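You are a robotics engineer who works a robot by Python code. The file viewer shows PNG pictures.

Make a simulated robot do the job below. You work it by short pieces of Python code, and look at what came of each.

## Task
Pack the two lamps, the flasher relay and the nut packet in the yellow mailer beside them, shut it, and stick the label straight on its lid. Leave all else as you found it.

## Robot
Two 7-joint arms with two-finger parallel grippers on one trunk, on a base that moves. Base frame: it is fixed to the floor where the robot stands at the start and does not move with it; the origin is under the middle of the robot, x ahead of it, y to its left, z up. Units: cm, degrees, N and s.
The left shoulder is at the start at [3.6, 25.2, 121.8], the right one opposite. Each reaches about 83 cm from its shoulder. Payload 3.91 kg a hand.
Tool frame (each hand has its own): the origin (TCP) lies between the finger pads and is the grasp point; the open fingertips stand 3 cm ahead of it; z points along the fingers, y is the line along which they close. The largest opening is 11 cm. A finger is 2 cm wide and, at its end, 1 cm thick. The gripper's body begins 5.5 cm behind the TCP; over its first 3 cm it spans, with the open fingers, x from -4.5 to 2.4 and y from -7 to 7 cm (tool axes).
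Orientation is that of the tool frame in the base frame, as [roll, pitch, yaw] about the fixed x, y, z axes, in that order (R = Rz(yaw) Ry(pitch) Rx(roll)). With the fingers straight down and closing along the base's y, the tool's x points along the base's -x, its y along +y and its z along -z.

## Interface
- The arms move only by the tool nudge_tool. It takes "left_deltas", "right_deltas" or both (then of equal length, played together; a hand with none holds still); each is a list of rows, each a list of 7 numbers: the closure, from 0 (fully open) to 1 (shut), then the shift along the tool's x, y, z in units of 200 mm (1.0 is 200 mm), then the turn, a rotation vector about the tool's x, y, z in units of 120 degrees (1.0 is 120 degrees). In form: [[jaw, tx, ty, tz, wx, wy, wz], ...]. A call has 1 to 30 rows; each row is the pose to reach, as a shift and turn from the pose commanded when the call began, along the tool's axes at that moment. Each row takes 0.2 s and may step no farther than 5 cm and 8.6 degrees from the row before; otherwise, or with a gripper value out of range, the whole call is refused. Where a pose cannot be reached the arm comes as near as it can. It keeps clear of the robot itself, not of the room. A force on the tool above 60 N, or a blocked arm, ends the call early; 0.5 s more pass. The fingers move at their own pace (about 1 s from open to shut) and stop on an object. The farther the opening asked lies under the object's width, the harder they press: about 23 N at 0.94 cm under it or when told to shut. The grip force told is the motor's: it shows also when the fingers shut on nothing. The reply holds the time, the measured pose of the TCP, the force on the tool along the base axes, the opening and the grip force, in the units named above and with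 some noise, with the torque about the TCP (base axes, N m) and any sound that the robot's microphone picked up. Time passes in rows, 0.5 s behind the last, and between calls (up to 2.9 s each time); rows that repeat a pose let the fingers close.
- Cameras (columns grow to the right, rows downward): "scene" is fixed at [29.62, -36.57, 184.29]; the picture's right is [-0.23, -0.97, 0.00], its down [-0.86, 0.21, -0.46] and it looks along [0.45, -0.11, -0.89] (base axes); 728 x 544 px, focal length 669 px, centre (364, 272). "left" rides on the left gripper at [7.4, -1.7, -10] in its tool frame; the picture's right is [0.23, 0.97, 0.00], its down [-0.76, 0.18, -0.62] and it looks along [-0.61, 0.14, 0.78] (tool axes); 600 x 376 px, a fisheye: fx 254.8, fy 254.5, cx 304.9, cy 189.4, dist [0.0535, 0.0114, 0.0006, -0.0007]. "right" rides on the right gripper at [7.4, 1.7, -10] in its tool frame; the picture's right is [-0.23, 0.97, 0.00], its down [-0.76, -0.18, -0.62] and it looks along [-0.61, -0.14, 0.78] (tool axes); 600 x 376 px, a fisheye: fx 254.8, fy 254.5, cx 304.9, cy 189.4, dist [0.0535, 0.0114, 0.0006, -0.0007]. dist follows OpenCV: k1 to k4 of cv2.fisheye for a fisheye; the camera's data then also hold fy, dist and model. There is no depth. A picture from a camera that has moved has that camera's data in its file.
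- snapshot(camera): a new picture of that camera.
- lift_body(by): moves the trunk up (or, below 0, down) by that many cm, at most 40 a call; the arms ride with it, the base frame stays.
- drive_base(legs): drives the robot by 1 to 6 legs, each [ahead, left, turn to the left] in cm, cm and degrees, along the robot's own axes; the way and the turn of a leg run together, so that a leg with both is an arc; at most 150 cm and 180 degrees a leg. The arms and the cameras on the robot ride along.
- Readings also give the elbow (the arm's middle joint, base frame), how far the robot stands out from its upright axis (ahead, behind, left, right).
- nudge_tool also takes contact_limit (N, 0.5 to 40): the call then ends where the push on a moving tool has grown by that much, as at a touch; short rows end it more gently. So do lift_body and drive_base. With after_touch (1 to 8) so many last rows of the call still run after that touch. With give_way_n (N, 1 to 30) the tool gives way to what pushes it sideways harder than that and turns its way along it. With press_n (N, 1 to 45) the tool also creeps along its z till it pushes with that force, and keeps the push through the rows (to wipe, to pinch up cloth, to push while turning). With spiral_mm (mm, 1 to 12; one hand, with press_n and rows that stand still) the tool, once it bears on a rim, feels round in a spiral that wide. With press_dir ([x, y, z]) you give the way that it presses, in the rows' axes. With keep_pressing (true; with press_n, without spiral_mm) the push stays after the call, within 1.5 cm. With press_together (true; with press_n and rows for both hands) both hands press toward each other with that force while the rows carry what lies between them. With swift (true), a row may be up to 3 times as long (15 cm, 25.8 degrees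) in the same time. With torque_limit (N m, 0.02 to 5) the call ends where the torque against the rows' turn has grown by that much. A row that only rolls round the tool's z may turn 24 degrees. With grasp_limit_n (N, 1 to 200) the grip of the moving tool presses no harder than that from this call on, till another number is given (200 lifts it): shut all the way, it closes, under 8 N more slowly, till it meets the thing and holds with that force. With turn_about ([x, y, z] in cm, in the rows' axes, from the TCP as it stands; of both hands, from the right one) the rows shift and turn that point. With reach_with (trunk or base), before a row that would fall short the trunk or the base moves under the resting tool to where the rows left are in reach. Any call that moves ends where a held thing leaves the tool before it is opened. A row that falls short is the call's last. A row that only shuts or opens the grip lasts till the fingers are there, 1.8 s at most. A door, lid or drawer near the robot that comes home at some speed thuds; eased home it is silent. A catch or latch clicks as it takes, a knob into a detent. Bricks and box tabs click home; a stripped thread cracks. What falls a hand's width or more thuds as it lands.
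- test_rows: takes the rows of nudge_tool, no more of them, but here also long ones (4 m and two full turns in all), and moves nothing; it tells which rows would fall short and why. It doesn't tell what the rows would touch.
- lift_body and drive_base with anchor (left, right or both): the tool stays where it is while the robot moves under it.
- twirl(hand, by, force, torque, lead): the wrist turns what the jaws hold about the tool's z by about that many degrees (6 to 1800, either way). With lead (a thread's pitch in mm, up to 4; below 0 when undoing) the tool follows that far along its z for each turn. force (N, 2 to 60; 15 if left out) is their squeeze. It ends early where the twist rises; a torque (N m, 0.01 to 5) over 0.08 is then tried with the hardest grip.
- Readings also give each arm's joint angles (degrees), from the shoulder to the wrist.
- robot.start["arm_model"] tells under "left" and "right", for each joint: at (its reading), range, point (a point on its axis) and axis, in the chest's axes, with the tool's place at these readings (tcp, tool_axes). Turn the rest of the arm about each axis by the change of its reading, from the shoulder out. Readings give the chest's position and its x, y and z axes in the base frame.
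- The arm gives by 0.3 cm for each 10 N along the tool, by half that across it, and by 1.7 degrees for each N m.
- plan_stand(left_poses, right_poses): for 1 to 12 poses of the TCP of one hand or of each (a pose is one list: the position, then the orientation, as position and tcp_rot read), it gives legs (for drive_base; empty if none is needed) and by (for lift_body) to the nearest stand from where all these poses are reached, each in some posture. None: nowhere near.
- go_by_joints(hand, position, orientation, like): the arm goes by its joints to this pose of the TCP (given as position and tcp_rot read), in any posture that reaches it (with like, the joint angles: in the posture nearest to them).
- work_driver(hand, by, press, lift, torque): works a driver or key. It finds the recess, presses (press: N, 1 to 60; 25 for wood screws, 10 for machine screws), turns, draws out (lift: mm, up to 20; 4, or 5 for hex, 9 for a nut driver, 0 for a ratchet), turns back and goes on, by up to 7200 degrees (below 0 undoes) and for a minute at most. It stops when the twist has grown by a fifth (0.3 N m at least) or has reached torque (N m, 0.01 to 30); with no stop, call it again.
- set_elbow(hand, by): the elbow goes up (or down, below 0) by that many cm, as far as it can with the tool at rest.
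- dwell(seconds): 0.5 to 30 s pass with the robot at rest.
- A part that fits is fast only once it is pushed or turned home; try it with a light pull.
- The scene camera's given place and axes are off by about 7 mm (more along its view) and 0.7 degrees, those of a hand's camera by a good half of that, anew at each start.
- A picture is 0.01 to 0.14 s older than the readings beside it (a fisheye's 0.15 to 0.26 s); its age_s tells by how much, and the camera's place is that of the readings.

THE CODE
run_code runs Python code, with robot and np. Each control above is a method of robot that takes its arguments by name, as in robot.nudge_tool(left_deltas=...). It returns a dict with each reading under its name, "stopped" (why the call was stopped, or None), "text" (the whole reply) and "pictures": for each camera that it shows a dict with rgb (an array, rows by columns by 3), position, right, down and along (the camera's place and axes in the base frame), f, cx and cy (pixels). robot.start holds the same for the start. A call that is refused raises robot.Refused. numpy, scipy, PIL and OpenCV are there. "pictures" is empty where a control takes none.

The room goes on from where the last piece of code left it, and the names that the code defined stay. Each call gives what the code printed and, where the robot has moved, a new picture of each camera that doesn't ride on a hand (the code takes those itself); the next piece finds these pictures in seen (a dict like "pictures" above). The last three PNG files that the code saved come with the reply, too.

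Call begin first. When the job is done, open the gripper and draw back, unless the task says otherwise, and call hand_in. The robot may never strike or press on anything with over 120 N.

Request:
begin()

```text
The code runs in /workdir/runs/start0.
t: 0.0
left_position: [43.27, -1.68, 91.1]
left_tcp_rot: [-180.0, 0.0, 180.0]
left_contact_force: [-0.6, -0.1, -1.0]
left_wrist_torque: [0.01, -0.03, -0.03]
left_opening: 11.0
left_grip_force: 0.0
left_joint angles: [65.1, 2.9, -58.5, 90.7, 44.8, -111.7, 66.5]
left_elbow: [29.42, 24.53, 100.82]
right_position: [34.92, -44.06, 95.23]
right_tcp_rot: [-179.9, 0.0, -180.0]
right_contact_force: [0.1, 0.7, -0.1]
right_wrist_torque: [0.02, 0.02, -0.02]
right_opening: 11.04
right_grip_force: 0.0
right_joint angles: [-13.1, 107.0, 5.8, 119.5, 91.2, -61.1, 34.6]
right_elbow: [11.08, -57.06, 128.94]
trunk travel left (down, up): [-47.2, 4.2]
robot x, y, heading: [0.05, 0.23, 0.2]
stands out: [48.0, 28.0, 32.1, 64.6]
chest position: [1.58, 0.0, 122.32]
chest axes: [[0.9575, 0.0, -0.2883], [0.0, 1.0, 0.0], [0.2883, 0.0, 0.9575]]
at 0 s; pictures: scene
```

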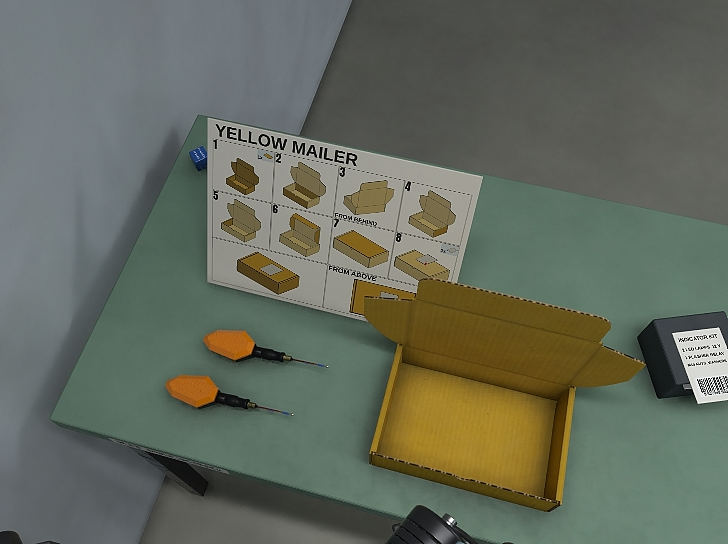

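```python
from PIL import Image
import cv2, json
print({k:v for k,v in robot.start.items() if k not in('pictures',)})
sc=robot.start['pictures']['scene']
print({k:v for k,v in sc.items() if k!='rgb'})
def save(p,name,box=None,s=1):
    im=Image.fromarray(p['rgb'] if isinstance(p,dict) else p)
    if box: im=im.crop(box)
    if s!=1: im=im.resize((int(im.width*s),int(im.height*s)),Image.LANCZOS)
    im.save(name)
save(sc,'a.png',(180,100,500,330),4)
l=robot.snapshot(camera='left'); r=robot.snapshot(camera='right')
print(l['text'])
print({k:v for k,v in l['pictures']['left'].items() if k!='rgb'})
save(l['pictures']['left'],'l.png',s=2); save(r['pictures']['right'],'r.png',s=2)
```

```text
{'stopped': None, 'text': 't: 0.0\nleft_position: [43.27, -1.68, 91.1]\nleft_tcp_rot: [-180.0, 0.0, 180.0]\nleft_contact_force: [-0.6, -0.1, -1.0]\nleft_wrist_torque: [0.01, -0.03, -0.03]\nleft_opening: 11.0\nleft_grip_force: 0.0\nleft_joint angles: [65.1, 2.9, -58.5, 90.7, 44.8, -111.7, 66.5]\nleft_elbow: [29.42, 24.53, 100.82]\nright_position: [34.92, -44.06, 95.23]\nright_tcp_rot: [-179.9, 0.0, -180.0]\nright_contact_force: [0.1, 0.7, -0.1]\nright_wrist_torque: [0.02, 0.02, -0.02]\nright_opening: 11.04\nright_grip_force: 0.0\nright_joint angles: [-13.1, 107.0, 5.8, 119.5, 91.2, -61.1, 34.6]\nright_elbow: [11.08, -57.06, 128.94]\ntrunk travel left (down, up): [-47.2, 4.2]\nrobot x, y, heading: [0.05, 0.23, 0.2]\nstands out: [48.0, 28.0, 32.1, 64.6]\nchest position: [1.58, 0.0, 122.32]\nchest axes: [[0.9575, 0.0, -0.2883], [0.0, 1.0, 0.0], [0.2883, 0.0, 0.9575]]', 't': 0.0, 'left_position': [43.27, -1.68, 91.1], 'left_tcp_rot': [-180.0, 0.0, 180.0], 'left_contact_force': [-0.6, -0.1, -1.0], 'left_wrist_torque': [0.01, -0.03, -0.03], 'left_opening': 11.0, 'left_grip_force': 0.0, 'left_joint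 angles': [65.1, 2.9, -58.5, 90.7, 44.8, -111.7, 66.5], 'left_elbow': [29.42, 24.53, 100.82], 'right_position': [34.92, -44.06, 95.23], 'right_tcp_rot': [-179.9, 0.0, -180.0], 'right_contact_force': [0.1, 0.7, -0.1], 'right_wrist_torque': [0.02, 0.02, -0.02], 'right_opening': 11.04, 'right_grip_force': 0.0, 'right_joint angles': [-13.1, 107.0, 5.8, 119.5, 91.2, -61.1, 34.6], 'right_elbow': [11.08, -57.06, 128.94], 'trunk travel left (down, up)': [-47.2, 4.2], 'robot x, y, heading': [0.05, 0.23, 0.2], 'stands out': [48.0, 28.0, 32.1, 64.6], 'chest position': [1.58, 0.0, 122.32], 'chest axes': [[0.9575, 0.0, -0.2883], [0.0, 1.0, 0.0], [0.2883, 0.0, 0.9575]], 'arm_model': {'left': {'at': [65.14, 2.9, -58.51, 90.65, 44.82, -111.68, 66.5], 'range': [[-66.0, 170.0], [-23.0, 147.0], [-147.0, 147.0], [2.0, 144.0], [-164.0, 164.0], [-115.0, 115.0], [-172.0, 172.0]], 'point': [[2.0, 18.2, 0.0], [2.0, 25.2, 0.0], [11.05, 25.7, -4.19], [32.93, 24.33, -12.61], [38.1, 16.07, -9.33], [43.29, -1.73, 0.3], [44.88, -1.73, -4.97]], 'axis': [[0.0, -1.0, 0.0], [0.4205, 0.0, 0.9073], [-0.9061, -0.0505, 0.4199], [-0.3346, -0.5216, -0.7848], [-0.2484, 0.8522, -0.4605], [-0.8781, -0.3988, -0.2644], [-0.2883, -0.0001, 0.9575]], 'slides': [False, False, False, False, False, False, False], 'tcp': [48.77, -1.73, -17.9], 'tool_axes': [[-0.9575, 0.0, -0.2883], [0.0, 1.0, 0.0001], [0.2883, 0.0001, -0.9575]]}, 'right': {'at': [-13.11, 107.04, 5.8, 119.52, 91.2, -61.07, 34.59], 'range': [[-66.0, 170.0], [-23.0, 147.0], [-147.0, 147.0], [2.0, 144.0], [-164.0, 164.0], [-115.0, 115.0], [-172.0, 172.0]], 'point': [[2.0, -18.2, 0.0], [2.0, -25.2, 0.0], [2.66, -34.75, 2.85], [7.18, -56.93, 9.1], [16.98, -54.5, 7.15], [34.3, -44.12, 1.82], [35.89, -44.12, -3.45]], 'axis': [[0.0, -1.0, 0.0], [-0.9739, 0.0, 0.2268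], [0.0665, -0.9561, 0.2854], [0.1173, 0.2916, 0.9493], [0.8295, 0.4969, -0.2551], [0.5435, -0.8233, 0.1637], [0.2887, 0.0002, -0.9574]], 'slides': [False, False, False, False, False, False, False], 'tcp': [39.79, -44.11, -16.37], 'tool_axes': [[-0.9574, 0.0001, -0.2887], [0.0001, 1.0, 0.0002], [0.2887, 0.0002, -0.9574]]}}}
{'position': array([ 29.62, -36.57, 184.29]), 'right': array([-0.2349, -0.972 ,  0.    ]), 'down': array([-0.861 ,  0.2081, -0.464 ]), 'along': array([ 0.451 , -0.109 , -0.8858]), 'f': 669.3, 'cx': 364.0, 'cy': 272.0, 'age_s': 0.1}
taken
{'position': array([ 35.67,  -3.55, 101.13]), 'right': array([-2.262e-01,  9.740e-01, -7.000e-04]), 'down': array([0.7617, 0.1773, 0.6232]), 'along': array([ 0.6071,  0.1405, -0.7821]), 'f': 254.8, 'cx': 304.9, 'cy': 189.4, 'fy': 254.5, 'dist': array([ 0.0535,  0.0114,  0.0006, -0.0007]), 'model': 'fisheye', 'age_s': 0.214}
at 0 s; pictures: a.png, l.png, r.png
```

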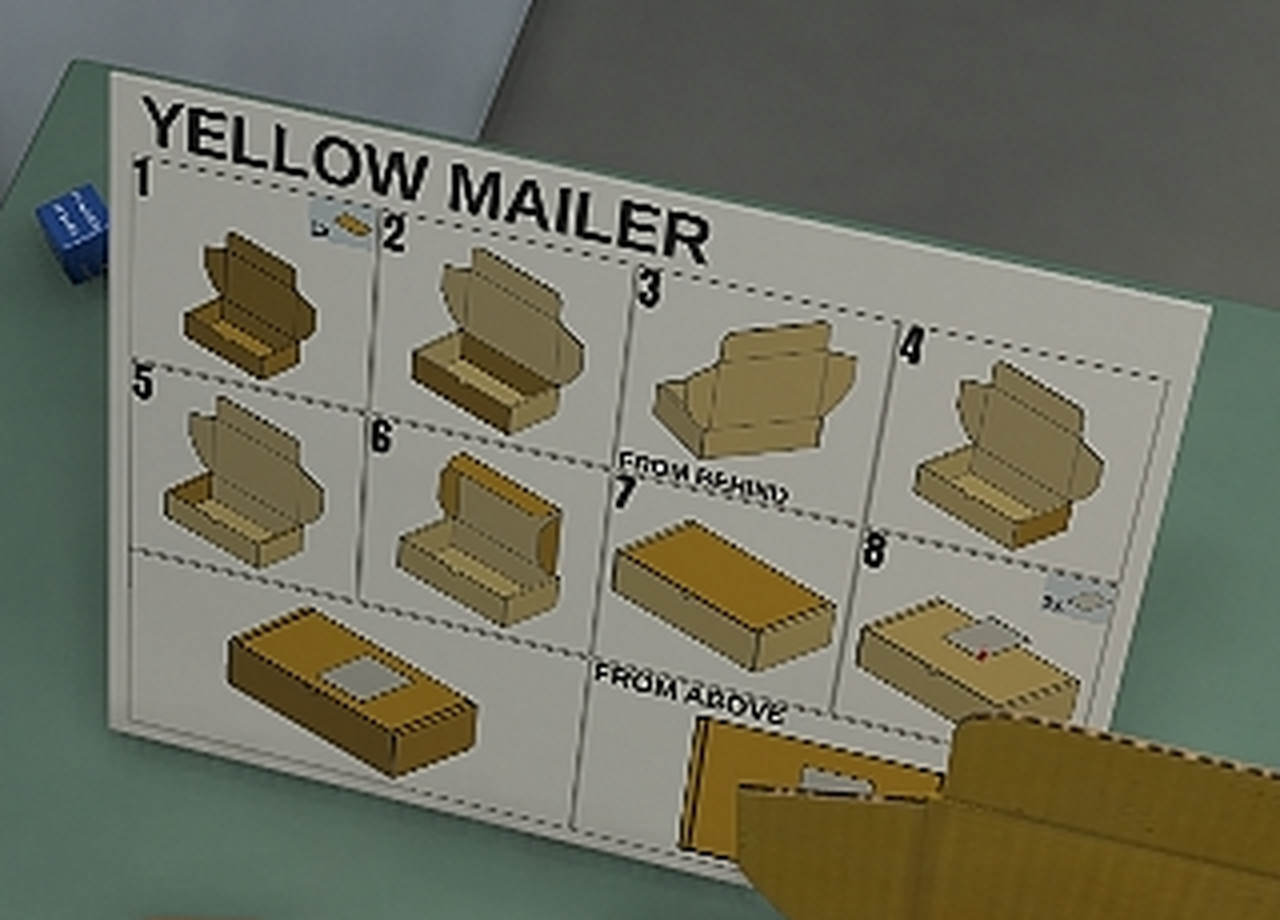

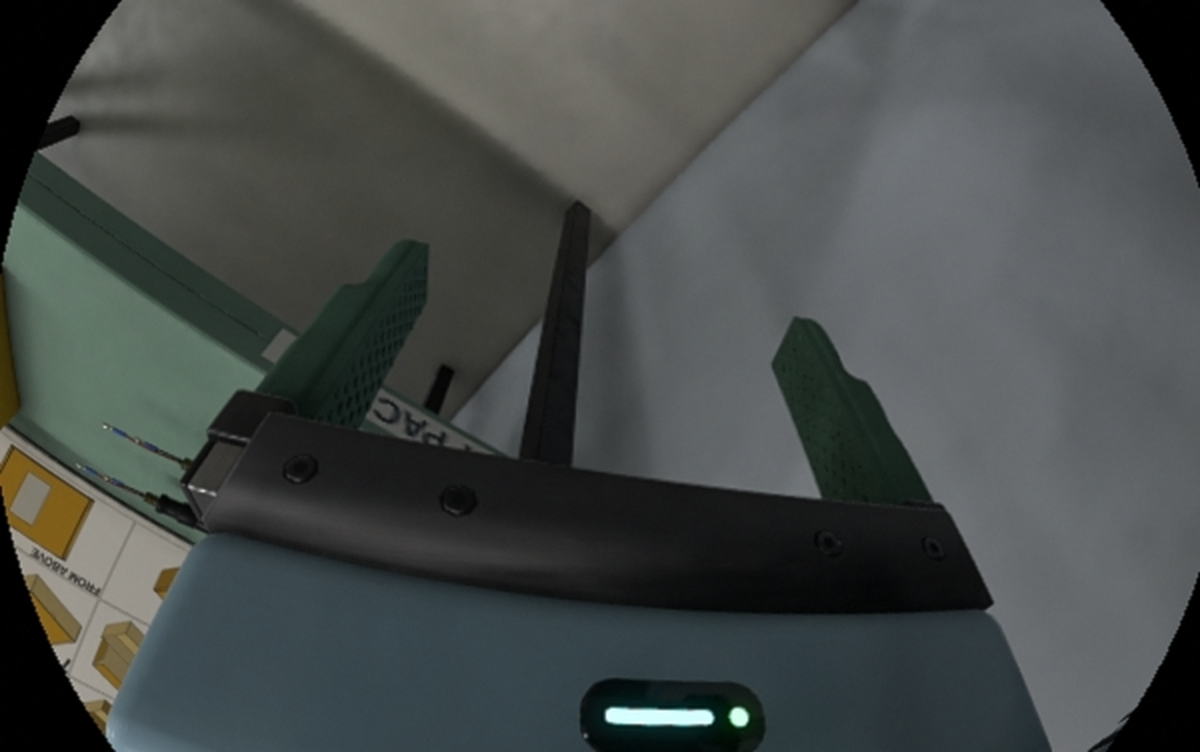

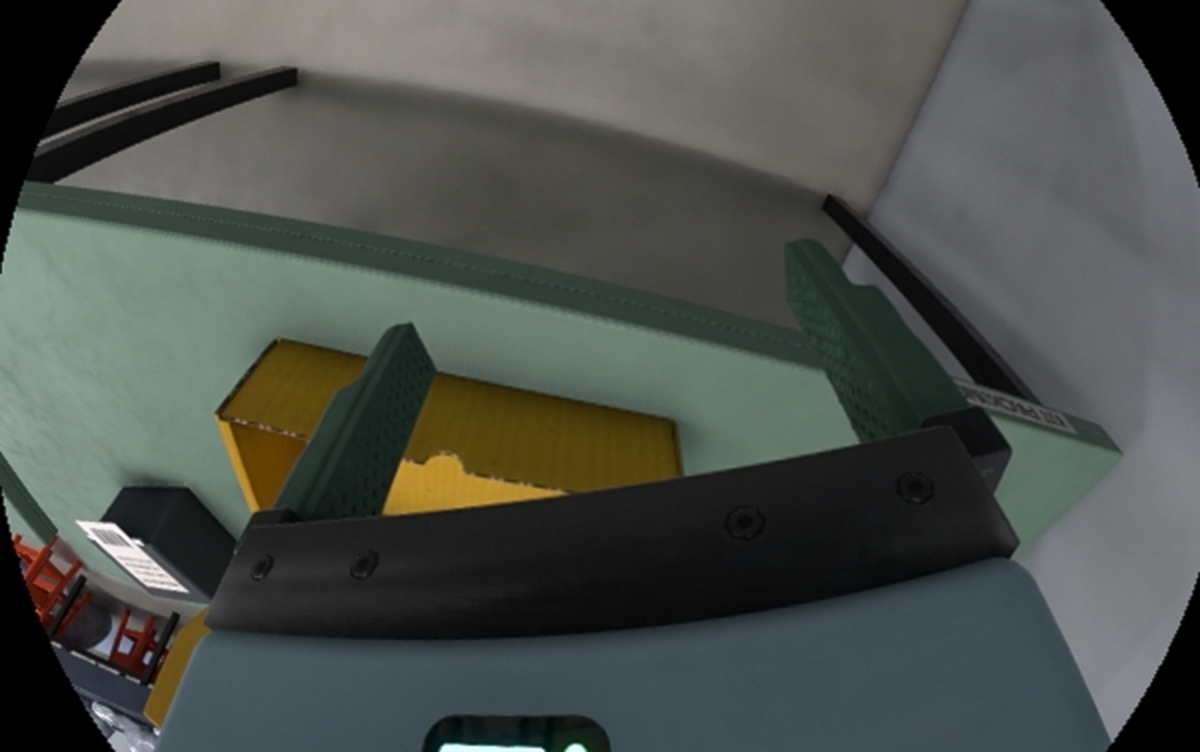

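```python
from scipy.spatial.transform import Rotation as Rot
np.set_printoptions(precision=2,suppress=True)
def ray(p,u,v):
    if p.get('model')=='fisheye':
        x=(u-p['cx'])/p['f']; y=(v-p['cy'])/p['fy']
        td=np.hypot(x,y); th=td; k=p['dist']
        for _ in range(20):
            f=th*(1+k[0]*th**2+k[1]*th**4+k[2]*th**6+k[3]*th**8)-td
            df=1+3*k[0]*th**2+5*k[1]*th**4+7*k[2]*th**6+9*k[3]*th**8
            th-=f/df
        s=np.sin(th)/td if td>1e-9 else 1
        d=np.array([x*s,y*s,np.cos(th)])
    else:
        d=np.array([(u-p['cx'])/p['f'],(v-p['cy'])/p['f'],1.])
    w=d[0]*np.array(p['right'])+d[1]*np.array(p['down'])+d[2]*np.array(p['along'])
    return np.array(p['position'],float),w/np.linalg.norm(w)
def onz(p,u,v,z):
    o,d=ray(p,u,v); return o+d*(z-o[2])/d[2]
def proj(p,X):
    d=np.array(X,float)-p['position']; c=np.array([d@p['right'],d@p['down'],d@p['along']])
    if p.get('model')=='fisheye':
        r=np.hypot(c[0],c[1]); th=np.arctan2(r,c[2]); k=p['dist']
        td=th*(1+k[0]*th**2+k[1]*th**4+k[2]*th**6+k[3]*th**8)
        return np.array([p['cx']+p['f']*td*c[0]/max(r,1e-9),p['cy']+p['fy']*td*c[1]/max(r,1e-9)])
    return np.array([p['cx']+p['f']*c[0]/c[2],p['cy']+p['f']*c[1]/c[2]])
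def tri(*obs):
    A=np.zeros((3,3));b=np.zeros(3);rs=[]
    for p,u,v in obs:
        o,d=ray(p,u,v);M=np.eye(3)-np.outer(d,d);A+=M;b+=M@o;rs.append((o,M))
    X=np.linalg.solve(A,b)
    return X,np.array([np.linalg.norm(M@(X-o)) for o,M in rs])
L0=l['pictures']['left'];R0=r['pictures']['right']
print('table corner',tri((sc,52,420),(R0,1122/2,455/2)))
print('box FL top',tri((sc,371,453),(R0,676/2,420/2)))
print('box FR bottom',tri((sc,551,511),(R0,279/2,339/2)))
print('box FR top',tri((sc,560,504),(R0,217/2,415/2)))
print('wire',tri((sc,293,414),(L0,104/2,425/2)))
save(sc,'a.png',(340,260,728,544),3)
save(sc,'b.png',(40,300,380,500),4)
```

```text
table corner (array([69.  ,  4.03, 80.38]), array([0.63, 0.63]))
box FL top (array([ 51.87, -43.23,  79.99]), array([0.17, 0.17]))
box FR bottom (array([ 37.62, -66.13,  82.01]), array([0.48, 0.48]))
box FR top (array([ 37.47, -65.57,  89.47]), array([0.29, 0.29]))
wire (array([ 59.96, -32.4 ,  83.89]), array([0.48, 0.48]))
at 0 s; pictures: a.png, b.png
```

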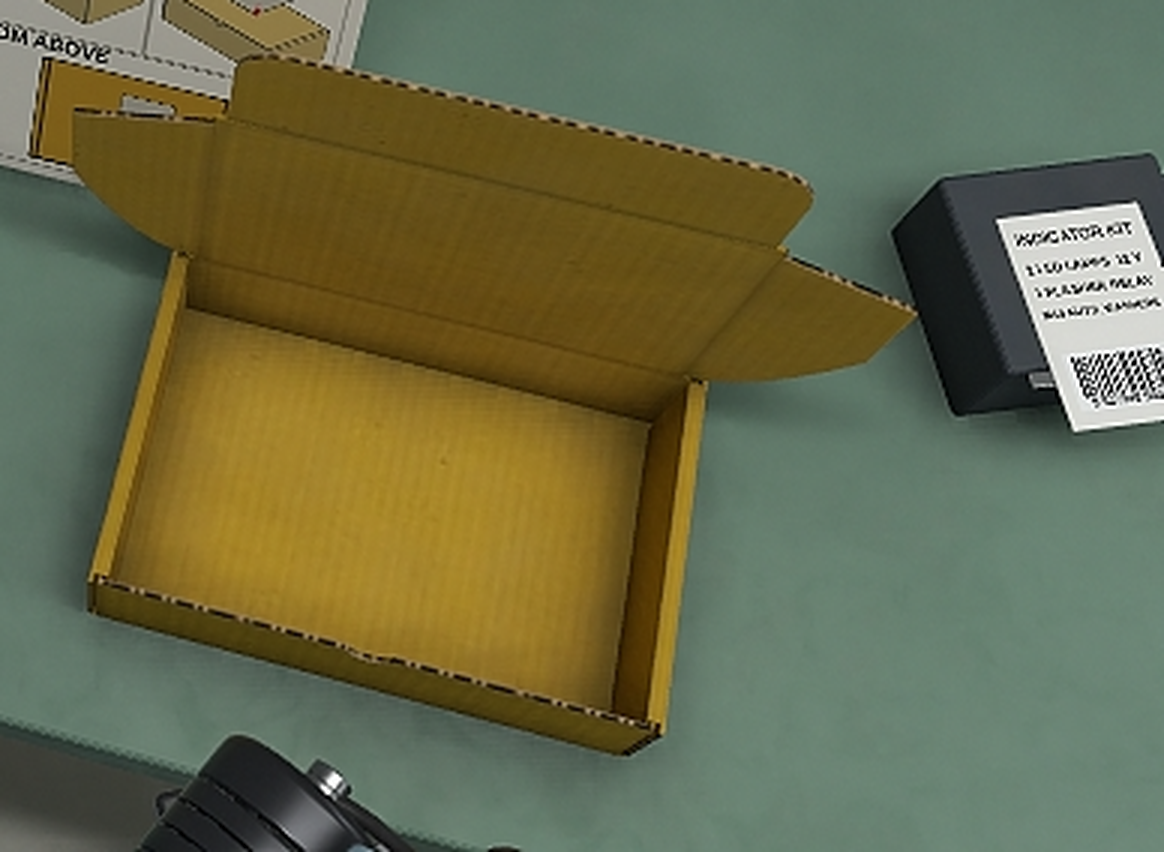

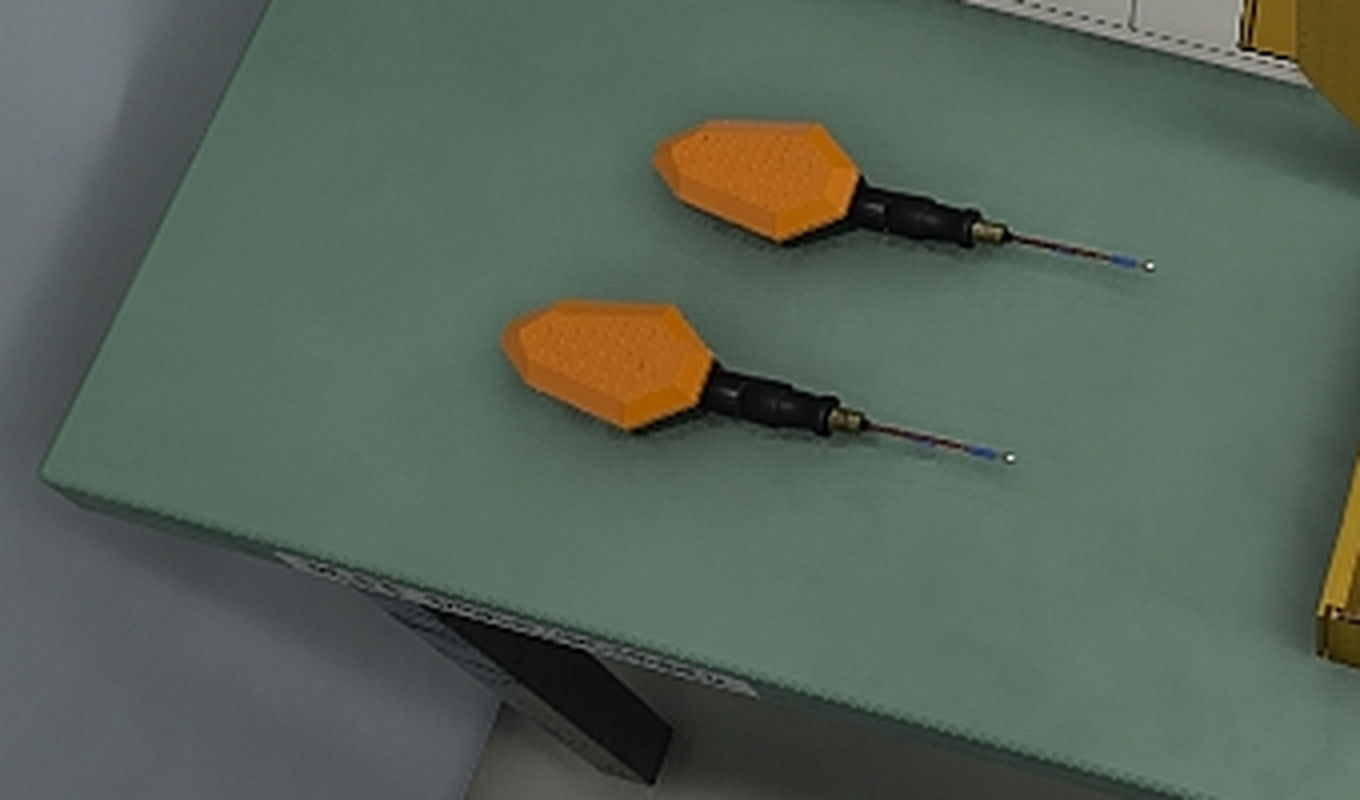

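```python
Z=81.5
for n,(u,v) in dict(tFL=(52,420),tBL=(198,115),tB=(727,226),tF=(400,519),lamp1tip=(165,386),lamp1end=(293,414),lamp2tip=(203,341),lamp2end=(328,366),boxFL=(370,464),boxFR=(551,511),boxBLin=(402,362),boxBRin=(556,400),sheetBL=(207,282),sheetBm=(365,321),relay=(199,168),stand=(658,398),stand2=(638,337)).items():
    print(n,onz(sc,u,v,Z))
for n,(u,v) in dict(FL=(371,453),FR=(560,504),BL=(399,344),BR=(575,387)).items():
    print(n,onz(sc,u,v,88.5))
```

```text
tFL [68.11  4.   81.5 ]
tBL [123.71 -25.55  81.5 ]
tB [  75.7  -114.87   81.5 ]
tF [ 41.35 -44.79  81.5 ]
lamp1tip [ 69.48 -13.62  81.5 ]
lamp1end [ 60.25 -32.57  81.5 ]
lamp2tip [ 75.72 -20.47  81.5 ]
lamp2end [ 66.66 -39.54  81.5 ]
boxFL [ 49.99 -42.42  81.5 ]
boxFR [ 37.24 -66.51  81.5 ]
boxBLin [ 64.51 -51.34  81.5 ]
boxBRin [ 52.71 -73.28  81.5 ]
sheetBL [ 86.41 -22.51  81.5 ]
sheetBm [ 72.94 -47.21  81.5 ]
relay [110.81 -24.15  81.5 ]
stand [ 49.24 -89.04  81.5 ]
stand2 [ 59.57 -90.31  81.5 ]
FL [ 50.05 -42.53  88.5 ]
FR [ 37.29 -66.    88.5 ]
BL [ 65.05 -50.64  88.5 ]
BR [ 52.34 -74.24  88.5 ]
at 0 s; pictures: none, as the robot has not moved
```

```python
TH=np.radians(-28.6)
RT=Rot.from_euler('z',TH).as_matrix()   # table axes in base frame
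def T(X): return RT.T@np.array(X,float)   # base->table
def B(U): return RT@np.array(U,float)
for u,v in [(352,0),(300,135),(165,478),(140,544)]:
    print('wall',T(onz(sc,u,v,0)))
# sheet: left edge
o,d=ray(sc,207,117); o=T(o); d=T(d); print('sheet TL',o+d*(21.8-o[1])/d[1])
P=o+d*(21.8-o[1])/d[1]
print('sheet TR',T(onz(sc,482,177,P[2])))
o,d=ray(sc,418,300); o=T(o); d=T(d); print('lid TL',o+d*(-14-o[1])/d[1])
o,d=ray(sc,601,343); o=T(o); d=T(d); print('lid TR',o+d*(-39-o[1])/d[1])
print('cam',o)
state={'last':robot.start}
cmd={}
def upd(res):
    state['last']=res; return res
def meas(h,res=None):
    res=res or state['last']
    return np.array(res[h+'_position'],float),Rot.from_euler('xyz',res[h+'_tcp_rot'],degrees=True).as_matrix()
for h in('left','right'): cmd[h]=list(meas(h))+[0.0]
def brief(res,hs=('left','right')):
    for h in hs:
        p,R=meas(h,res)
        e=Rot.from_matrix(RT.T@R).as_euler('xyz',degrees=True)
        print(h,'T',T(p),'rotT',e,'F',T(res[h+'_contact_force']),'open',res[h+'_opening'],'grip',res[h+'_grip_force'],'elbT',T(res[h+'_elbow']),'J',res[h+'_joint angles'])
    if res['stopped']: print('STOPPED:',res['stopped'])
    known=('t:','left_','right_','trunk travel','robot x','stands out','chest ')
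    for ln in res['text'].split('\n'):
        if not ln.startswith(known): print('  >',ln)
brief(robot.start)
```

```text
wall [252.64  43.06   0.  ]
wall [182.98  42.55   0.  ]
wall [62.83 42.4   0.  ]
wall [45.87 42.14  0.  ]
sheet TL [101.68  21.8  106.96]
sheet TR [101.54 -19.58 106.96]
lid TL [ 95.62 -14.    75.41]
lid TR [ 81.96 -39.   104.25]
cam [ 43.51 -17.93 184.29]
left T [38.79 19.24 91.1 ] rotT [-180.     0.  -151.4] F [-0.48 -0.38 -1.  ] open 11.0 grip 0.0 elbT [ 14.09  35.62 100.82] J [65.1, 2.9, -58.5, 90.7, 44.8, -111.7, 66.5]
right T [ 51.75 -21.97  95.23] rotT [-179.9   -0.  -151.4] F [-0.25  0.66 -0.1 ] open 11.04 grip 0.0 elbT [ 37.04 -44.79 128.94] J [-13.1, 107.0, 5.8, 119.5, 91.2, -61.1, 34.6]
at 0 s; pictures: none, as the robot has not moved
```

```python
def ori(z,x):
    """tool rotation in base frame from z and approx x given in table axes"""
    z=np.array(z,float);z/=np.linalg.norm(z);x=np.array(x,float);x=x-z*(x@z);x/=np.linalg.norm(x)
    return RT@np.column_stack([x,np.cross(z,x),z])
def down(yaw=0,tilt=0):
    """fingers down, camera on robot side at yaw 0; tilt>0 points fingers forward"""
    R=Rot.from_euler('z',yaw,degrees=True)*Rot.from_euler('y',-tilt,degrees=True)
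    return ori(R.apply([0,0,-1]),R.apply([-1,0,0]))
def jaw(w): return float(np.clip(1-w/11.0,0,1))
def row(h,p,R,j):
    p0,R0,_=cmd[h]
    return [float(j)]+list(R0.T@(p-p0)/20.)+list(np.degrees(Rot.from_matrix(R0.T@R).as_rotvec())/120.)
def nsteps(a,b,step,astep):
    return max(1,int(np.ceil(max(np.linalg.norm(b[0]-a[0])/step,np.degrees(Rot.from_matrix(a[1].T@b[1]).magnitude())/astep)-1e-6)))
def interp(a,b,n):
    rv=Rot.from_matrix(a[1].T@b[1]).as_rotvec()
    return [(a[0]+(b[0]-a[0])*k/n,a[1]@Rot.from_rotvec(rv*k/n).as_matrix(),b[2]) for k in range(1,n+1)]
def fill(h,wps):
    cur=tuple(cmd[h]);out=[]
    for w in wps:
        p=cur[0] if w[0] is None else B(w[0]); R=cur[1] if len(w)<2 or w[1] is None else w[1]
        j=cur[2] if len(w)<3 or w[2] is None else jaw(w[2])
        cur=(p,R,j);out.append(cur)
    return out
def path(h,wps,step=3,astep=7):
    cur=tuple(cmd[h]);out=[]
    for w in fill(h,wps):
        out+=interp(cur,w,nsteps(cur,w,step,astep));cur=w
    return out
def sync(h,res=None):
    p,R=meas(h,res);cmd[h][0]=p;cmd[h][1]=R
def play(paths,quiet=False,**kw):
    n=max(len(v) for v in paths.values())
    for h in paths: paths[h]=paths[h]+[paths[h][-1]]*(n-len(paths[h]))
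    for i in range(0,n,30):
        args={h+'_deltas':[row(h,*q) for q in v[i:i+30]] for h,v in paths.items()}
        res=upd(robot.nudge_tool(**args,**kw))
        bad=False
        for h,v in paths.items():
            q=v[i:i+30][-1]; p,R=meas(h,res)
            e=np.linalg.norm(p-q[0]);ea=np.degrees(Rot.from_matrix(R.T@q[1]).magnitude())
            if res['stopped'] or e>1.0 or ea>4 or kw.get('press_n') or kw.get('give_way_n'):
                cmd[h]=[p,R,q[2]]
                if res['stopped'] or not(kw.get('press_n') or kw.get('give_way_n')):
                    bad=True;print(h,'OFF by',round(e,2),round(ea,1))
            else: cmd[h]=list(q)
        if bad: break
    res['bad']=bad
    if not quiet or bad: brief(res,list(paths))
    return res
def mv(h,*wps,step=3,astep=7,hold=0,quiet=False,**kw):
    ps=path(h,wps,step,astep); ps+= [ps[-1]]*hold
    return play({h:ps},quiet=quiet,**kw)
def test(h,*wps):
    r=robot.test_rows(**{h+'_deltas':[row(h,*q) for q in fill(h,wps)]}); print(r['text']); return r
def P(h): return T(cmd[h][0])
pics={}
def snap(h,name=None,s=2,rot=True,key=None):
    p=robot.snapshot(camera=h)['pictures'][h]
    if key: pics[key]=p
    if name: save(p,name,s=s)
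    return p
def drive(legs,**kw):
    res=upd(robot.drive_base(legs=legs,**kw)); sync('left');sync('right'); brief(res); 
    x,y,hd=res['robot x, y, heading']; print('baseT',T([x,y,0]),hd-np.degrees(TH), res['stands out']); return res
res=play({'left':path('left',[(P('left')+[0,-3,20],)]),'right':path('right',[(P('right')+[-3,0,18],)])})
res=drive([[0,-10,-28.8]])
```

```text
left OFF by 17.77 0.0
right OFF by 16.22 0.0
left T [38.79 18.66 93.5 ] rotT [-180.     0.  -151.4] F [ 0.64 -0.34  0.1 ] open 11.0 grip 0.0 elbT [ 15.29  36.15 102.35] J [69.0, 3.3, -60.3, 92.0, 49.6, -112.4, 70.1]
right T [ 51.73 -21.92  97.29] rotT [-179.9   -0.  -151.4] F [0.48 0.38 0.  ] open 11.04 grip 0.1 elbT [ 36.26 -45.4  128.78] J [-6.8, 105.6, 4.1, 121.0, 92.5, -65.4, 34.3]
STOPPED: stopped in row 3 (left hand): the arm was blocked; the commanded pose is now the measured one
  > left joints allow a turn about the tool's z of: [250.0, -100.0]
  > right joints allow a turn about the tool's z of: [140.0, -200.0]
  > the left forearm leant on something, up to 24 N
  > stops so far: 1
  > stopped in row 3 (left hand): the arm was blocked; the commanded pose is now the measured one
left T [ 45.56 -11.13  93.41] rotT [-180.     0.  -179.7] F [0.35 0.19 0.  ] open 11.0 grip 0.1 elbT [ 33.17  15.43 102.69] J [69.0, 3.3, -60.3, 91.9, 49.6, -112.5, 70.0]
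right T [ 37.6  -52.93  97.32] rotT [-180.    -0.1 -179.6] F [-0.5  0.3  0.2] open 11.04 grip 0.0 elbT [ 12.69 -66.53 128.96] J [-7.0, 105.6, 4.1, 120.9, 92.4, -65.3, 34.3]
  > stops so far: 1
baseT [ 2.65 -9.39  0.  ] 0.7000000000000028 [47.7, 28.0, 32.3, 64.7]
at 3 s; pictures: scene
```

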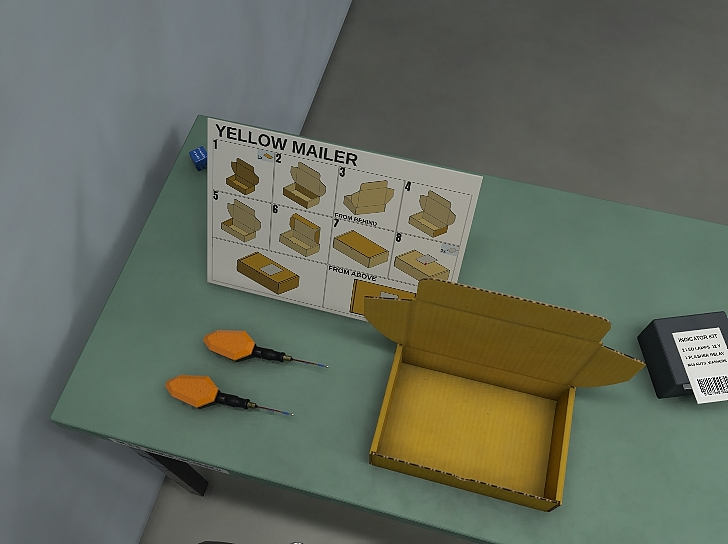

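```python
res=drive([[0,-16,-0.7]])
test('left',([45,-5,115],down(0)))
test('right',([45,-50,115],down(0)))
```

```text
left T [ 45.29 -28.18  93.51] rotT [-179.9   -0.1  179.7] F [0.25 0.59 0.1 ] open 11.0 grip 0.1 elbT [ 33.38  -1.18 102.44] J [68.9, 3.3, -60.3, 91.9, 49.6, -112.4, 70.0]
right T [ 37.02 -69.72  97.17] rotT [-180.     0.1  179.6] F [-0.04 -0.14 -1.  ] open 11.04 grip 0.1 elbT [ 12.15 -82.77 129.06] J [-7.0, 105.6, 4.1, 120.9, 92.4, -65.3, 34.3]
  > stops so far: 1
baseT [  2.36 -25.62   0.  ] -0.1999999999999993 [47.7, 28.0, 32.1, 64.8]
every row is in reach
every row is in reach
at 5 s; pictures: scene
```

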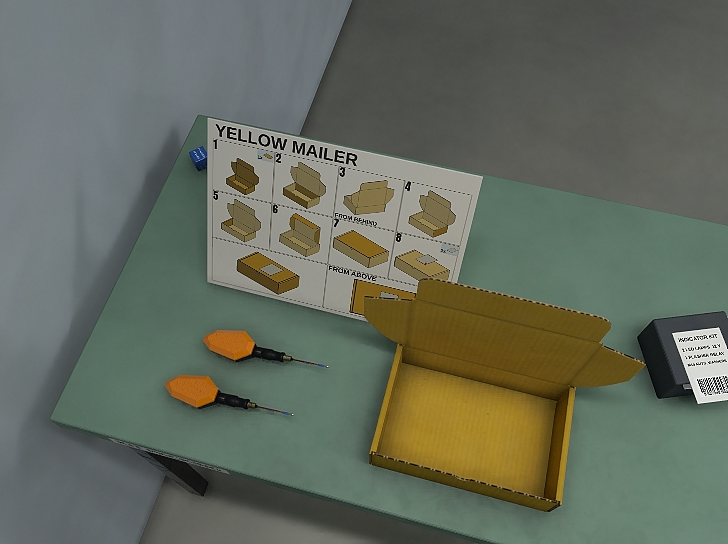

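```python
res=play({'left':path('left',[([48,-8,120],down(0,30))]),'right':path('right',[([48,-62,120],down(0,30))])})
def view(p,name,s=2):
    im=Image.fromarray(p['rgb']).rotate(180).resize((int(600*s),int(376*s)),Image.LANCZOS); im.save(name)
for h in('left','right'):
    p=snap(h,key=h+'1'); save(p,h+'.png',s=2)
```

```text
left T [ 48.22  -7.96 120.1 ] rotT [-179.8   30.1 -180. ] F [-0.24  0.44 -0.1 ] open 11.0 grip 0.1 elbT [ 32.02  20.3  125.85] J [113.5, 43.5, -68.9, 121.8, 77.7, -102.4, 74.0]
right T [ 48.09 -61.92 120.12] rotT [179.9  29.9 179.8] F [-0.67 -0.02 -0.2 ] open 11.04 grip 0.0 elbT [ 12.82 -78.85 138.67] J [2.9, 120.7, 26.1, 119.2, 100.1, -60.7, 44.4]
  > left joints allow a turn about the tool's z of: [240.0, -100.0]
  > right joints allow a turn about the tool's z of: [140.0, -210.0]
  > stops so far: 1
at 8 s; pictures: scene, left.png, right.png
```

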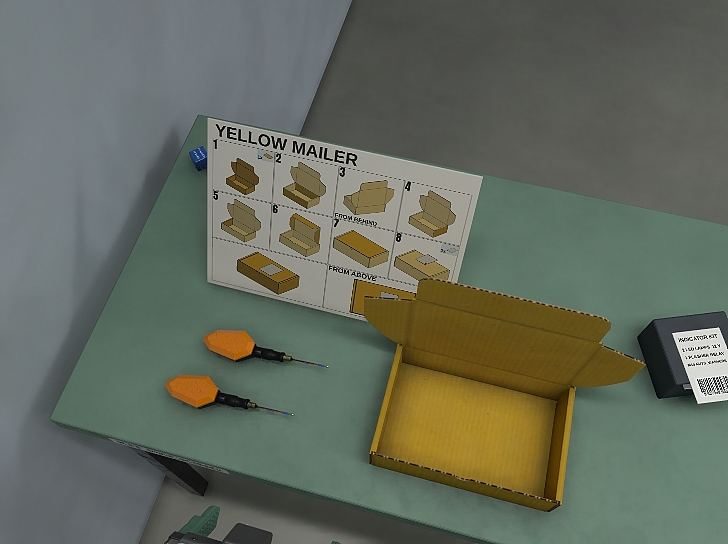

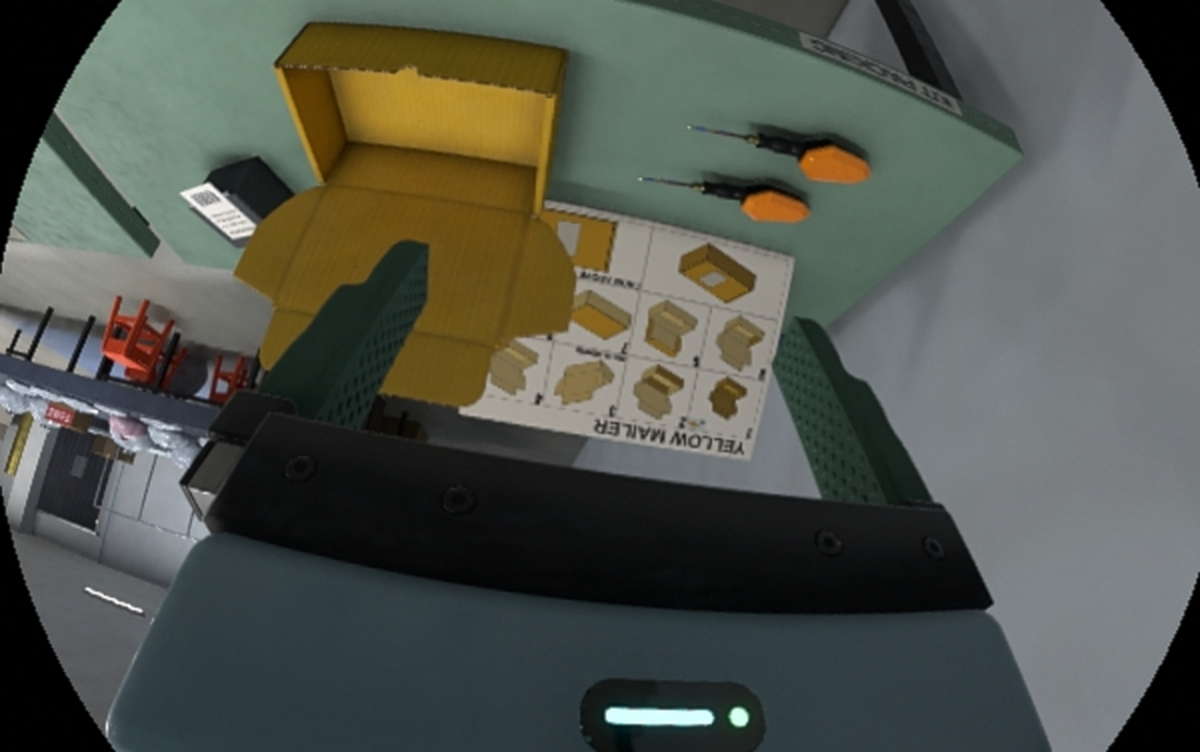

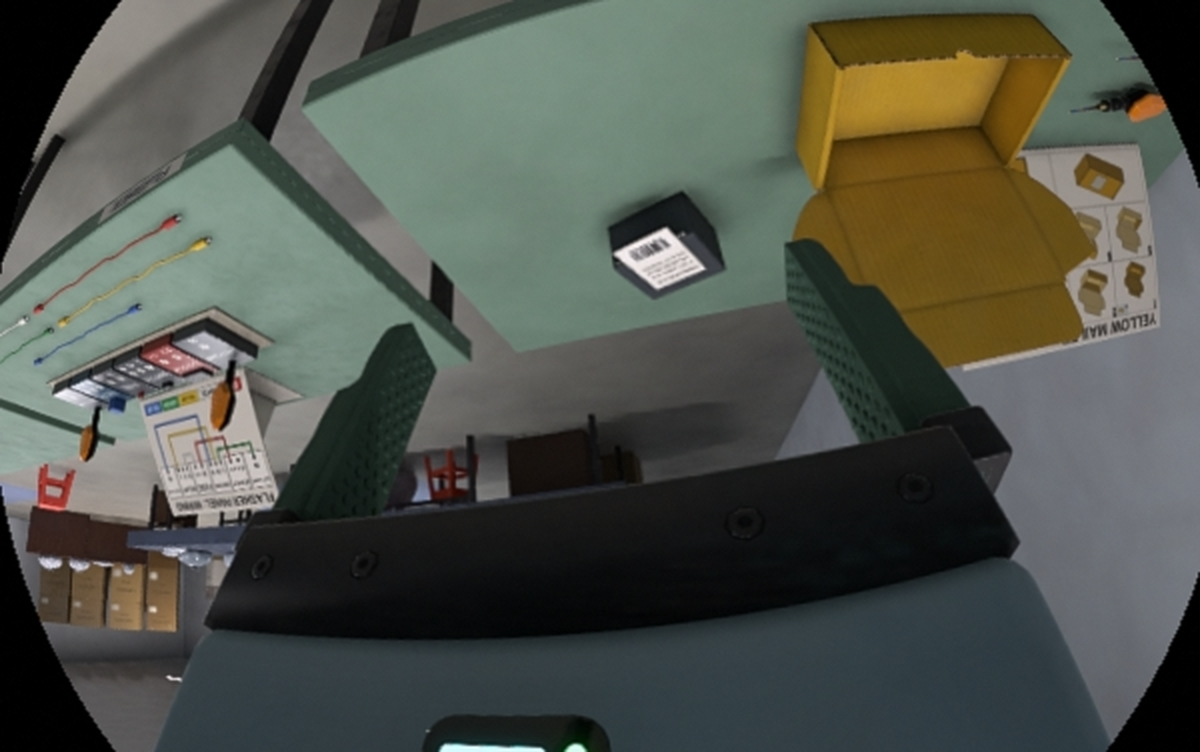

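```python
res=drive([[20,0,0]])
test('left',([75,-8,125],down(0,45)),([90,-5,128],down(0,50)),([95,-5,128],down(0,50)))
test('left',([75,-8,125],down(0,45)@Rot.from_euler('z',90,degrees=True).as_matrix()),([85,-5,128],down(0,60)@Rot.from_euler('z',179,degrees=True).as_matrix()),([98,-3,125],down(0,65)@Rot.from_euler('z',179,degrees=True).as_matrix()))
```

```text
left T [ 68.65  -7.94 119.95] rotT [-179.9   30.  -179.9] F [ 0.1 -0.4 -0.5] open 11.0 grip 0.1 elbT [ 52.05  20.24 125.46] J [113.5, 43.4, -69.0, 121.7, 77.6, -102.4, 74.1]
right T [ 68.66 -62.   120.12] rotT [ 179.9   29.8 -179.9] F [ 0.51 -0.52  0.9 ] open 11.04 grip 0.0 elbT [ 33.18 -78.87 138.59] J [2.9, 120.7, 26.1, 119.2, 100.0, -60.7, 44.4]
  > stops so far: 1
baseT [ 22.89 -25.58   0.  ] -0.29999999999999716 [48.3, 28.0, 53.3, 61.2]
every row is in reach
every row is in reach
at 10 s; pictures: scene
```

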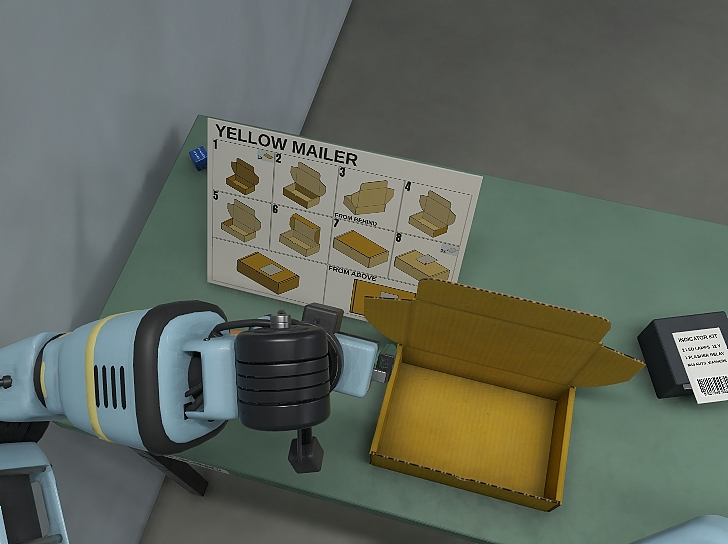

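```python
def rz(a): return Rot.from_euler('z',a,degrees=True).as_matrix()
res=mv('left',([78,-8,126],down(0,45)@rz(90)),([88,-5,128],down(0,60)@rz(179)))
if not res['bad']:
    res=mv('left',([100,-3,127],down(0,62)@rz(180)))
p=snap('left','left.png',key='l2')
```

```text
left T [ 87.93  -4.89 128.07] rotT [178.5 -60.    1.9] F [ 0.14 -0.04 -0.6 ] open 11.0 grip 0.0 elbT [ 52.12  18.52 132.02] J [129.4, 39.8, -93.9, 94.6, 56.5, -66.4, -115.8]
  > left joints allow a turn about the tool's z of: [60.0, -360.0]
  > stops so far: 1
left T [ 99.69  -2.98 126.98] rotT [-179.8  -62.2   -0.1] F [-1.23 -0.67 -0.9 ] open 11.0 grip 0.0 elbT [ 56.45  11.61 130.39] J [122.1, 26.7, -93.6, 60.6, 59.8, -50.3, -133.4]
  > left joints allow a turn about the tool's z of: [40.0, -360.0]
  > stops so far: 1
at 17 s; pictures: scene, left.png
```

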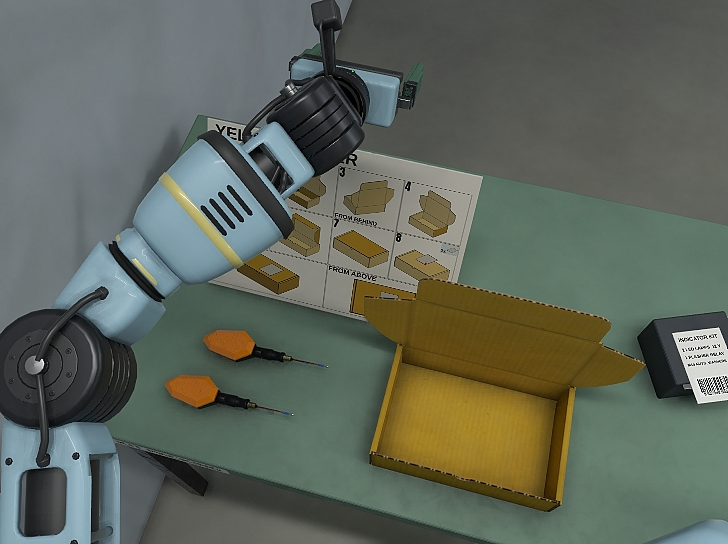

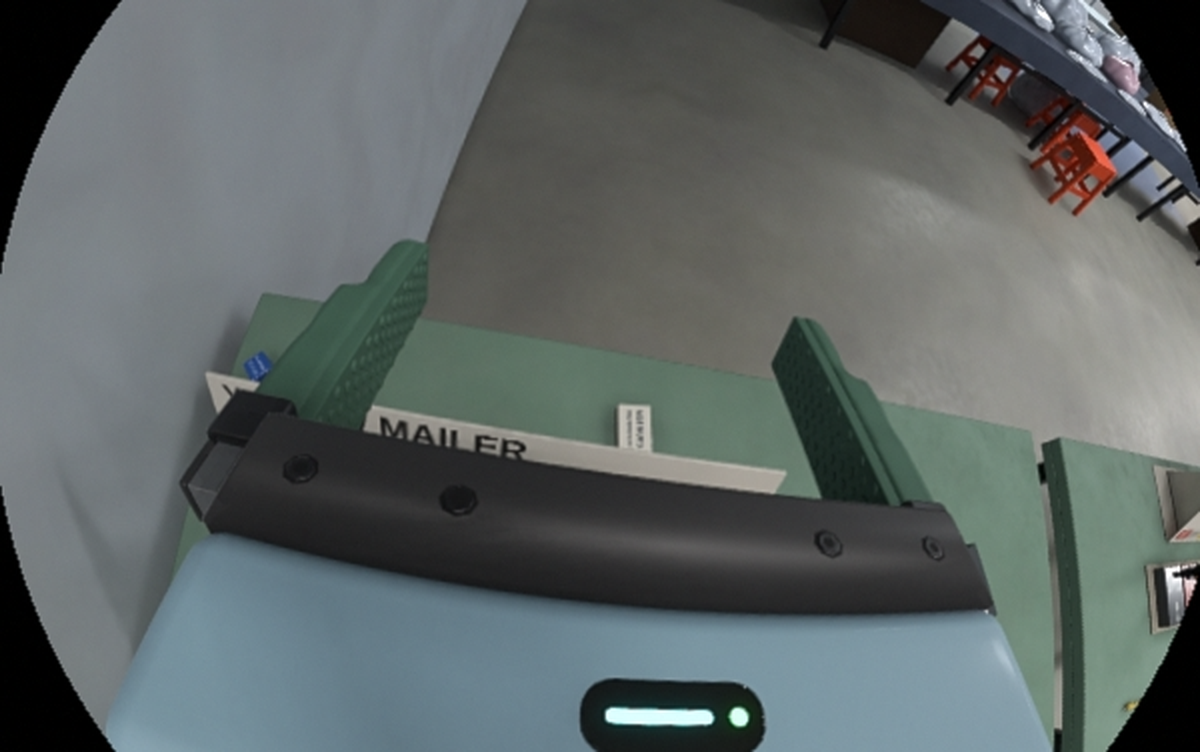

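```python
p=pics['l2']
print('nut',T(onz(p,634/2,405/2,83.5)),T(onz(p,634/2,450/2,83.5)))
print('relay',[T(x) if i==0 else x for i,x in enumerate(tri((p,258/2,364/2),(sc,198,154)))])
res=mv('left',([97,0,124],down(0,40)@rz(180)))
p=snap('left','left.png',key='l3')
```

```text
nut [116.29 -13.02  83.5 ] [110.83 -13.52  83.5 ]
relay [array([114.7 ,  35.51,  77.53]), array([0.28, 0.28])]
left T [ 96.72  -0.02 124.13] rotT [-179.8  -40.    -0.3] F [-0.28  0.3  -0.2 ] open 11.0 grip 0.0 elbT [ 56.79  10.62 130.65] J [122.5, 24.6, -90.0, 50.1, 78.9, -68.5, -152.4]
  > left joints allow a turn about the tool's z of: [20.0, -330.0]
  > stops so far: 1
at 18 s; pictures: scene, left.png
```

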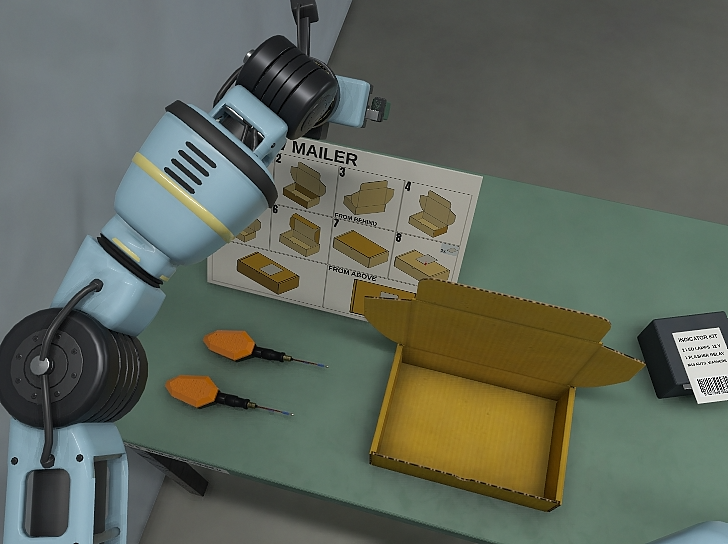

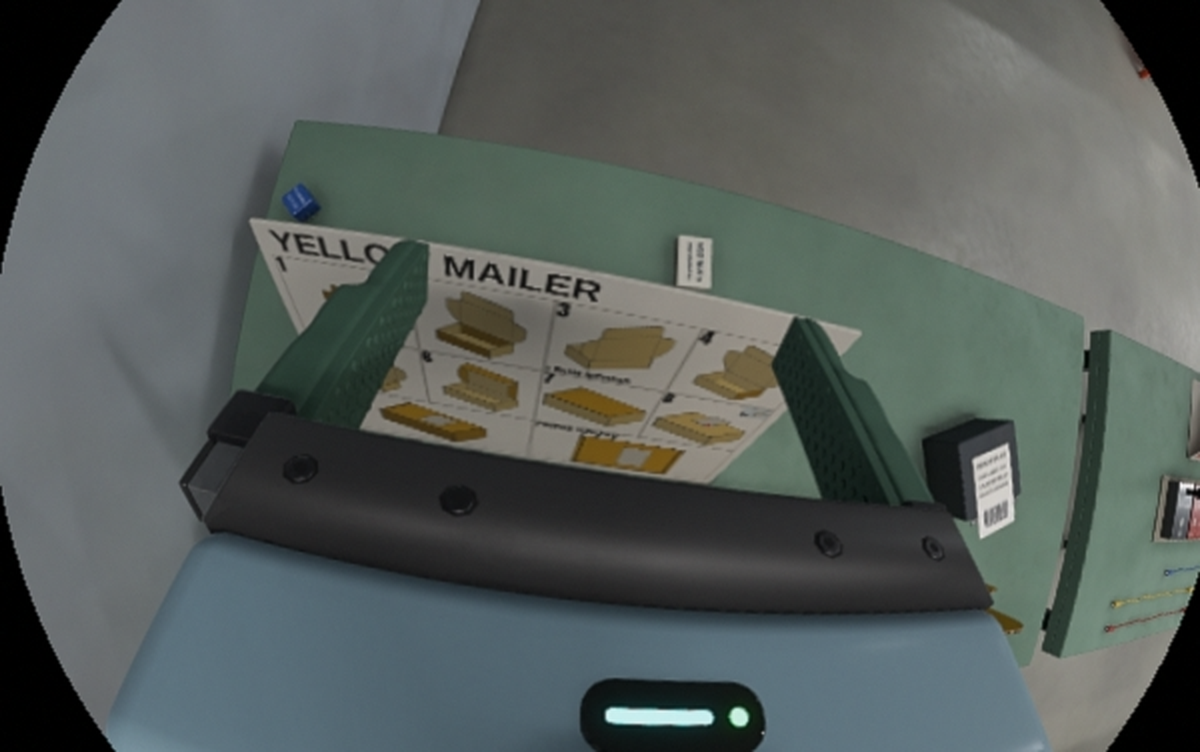

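```python
def tt(name,*obs):
    X,e=tri(*obs); print(name,T(X),e); return T(X)
p=pics['l3'];p2=pics['l2'];p1=pics['left1'];r1=pics['right1']
tt('relay',(p,299/2,200/2),(sc,198,154),(p2,258/2,364/2))
tt('tBL',(p,297/2,121/2),(sc,198,115),(p2,263/2,293/2))
tt('sheetTL',(p,250/2,218/2),(sc,207,117),(p2,206/2,372/2),(p1,751/2,460/2))
tt('sheetTR',(p,861/2,332/2),(sc,482,177),(p2,786/2,471/2),(p1,460/2,411/2))
tt('sheetBL',(sc,207,282),(p1,795/2,257/2),(r1,1140/2,145/2))
tt('tFL',(sc,52,420),(p1,1022/2,155/2),(R0,1122/2,455/2))
tt('tBR',(p,1084/2,318/2),(r1,517/2,351/2),(p2,1032/2,432/2))
tt('tFR',(p,1030/2,662/2),(r1,303/2,103/2))
tt('boxFLtop',(sc,371,453),(p1,557/2,95/2),(r1,1071/2,56/2))
tt('boxFRtop',(sc,560,504),(p1,276/2,66/2),(r1,838/2,68/2))
tt('boxFRbot',(sc,551,511),(p1,306/2,23/2),(r1,809/2,23/2))
tt('wire1',(sc,293,414),(p1,688/2,127/2))
for q in [(678,236),(712,238),(711,289),(676,286)]: print(T(onz(p,q[0]/2,q[1]/2,82.5)))
```

```text
relay [113.35  34.3   79.54] [0.63 0.15 0.77]
tBL [124.86  39.71  76.67] [0.47 0.38 0.74]
sheetTL [103.21  22.31 106.2 ] [0.17 0.77 0.57 0.53]
sheetTR [103.39 -19.53 106.26] [0.18 1.06 0.64 0.43]
sheetBL [87.34 21.58 81.17] [0.56 0.34 0.43]
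tFL [58.74 36.47 80.52] [0.74 0.24 0.53]
tBR [125.4  -92.37  79.09] [0.44 0.15 0.58]
tFR [ 60.24 -92.75  79.04] [0.53 0.53]
boxFLtop [ 65.3  -13.35  87.78] [0.82 0.79 0.48]
boxFRtop [ 65.59 -40.45  87.84] [1.1  1.05 0.57]
boxFRbot [ 65.48 -40.8   80.69] [0.77 1.   0.4 ]
wire1 [67.24 -0.77 86.65] [0.09 0.09]
[115.41 -10.9   82.5 ]
[116.16 -14.89  82.5 ]
[110.19 -15.65  82.5 ]
[109.63 -11.57  82.5 ]
at 18 s; pictures: none, as the robot has not moved
```

```python
res=mv('left',([80,2,122],down(0,25)@rz(135)),([70,8,108],down(-90)))
p=snap('left','a.png',key='l4')
res=mv('left',([72,4,103],down(-30,15)))
p=snap('left','b.png',key='l5')
```

```text
left T [ 70.01   7.99 108.11] rotT [179.8   0.   90.2] F [-0.53  0.97  0.  ] open 11.0 grip 0.0 elbT [ 45.21  26.9  125.26] J [118.2, 60.0, -96.0, 103.0, 96.3, -92.4, -46.8]
  > left joints allow a turn about the tool's z of: [120.0, -220.0]
  > stops so far: 1
left T [ 71.95   4.28 103.07] rotT [179.9  15.1 149.9] F [-0.12  0.85 -0.4 ] open 11.0 grip 0.1 elbT [ 44.64  27.47 123.12] J [112.2, 61.9, -97.1, 109.9, 86.6, -72.5, 18.7]
  > left joints allow a turn about the tool's z of: [190.0, -150.0]
  > stops so far: 1
at 24 s; pictures: scene, a.png, b.png
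```

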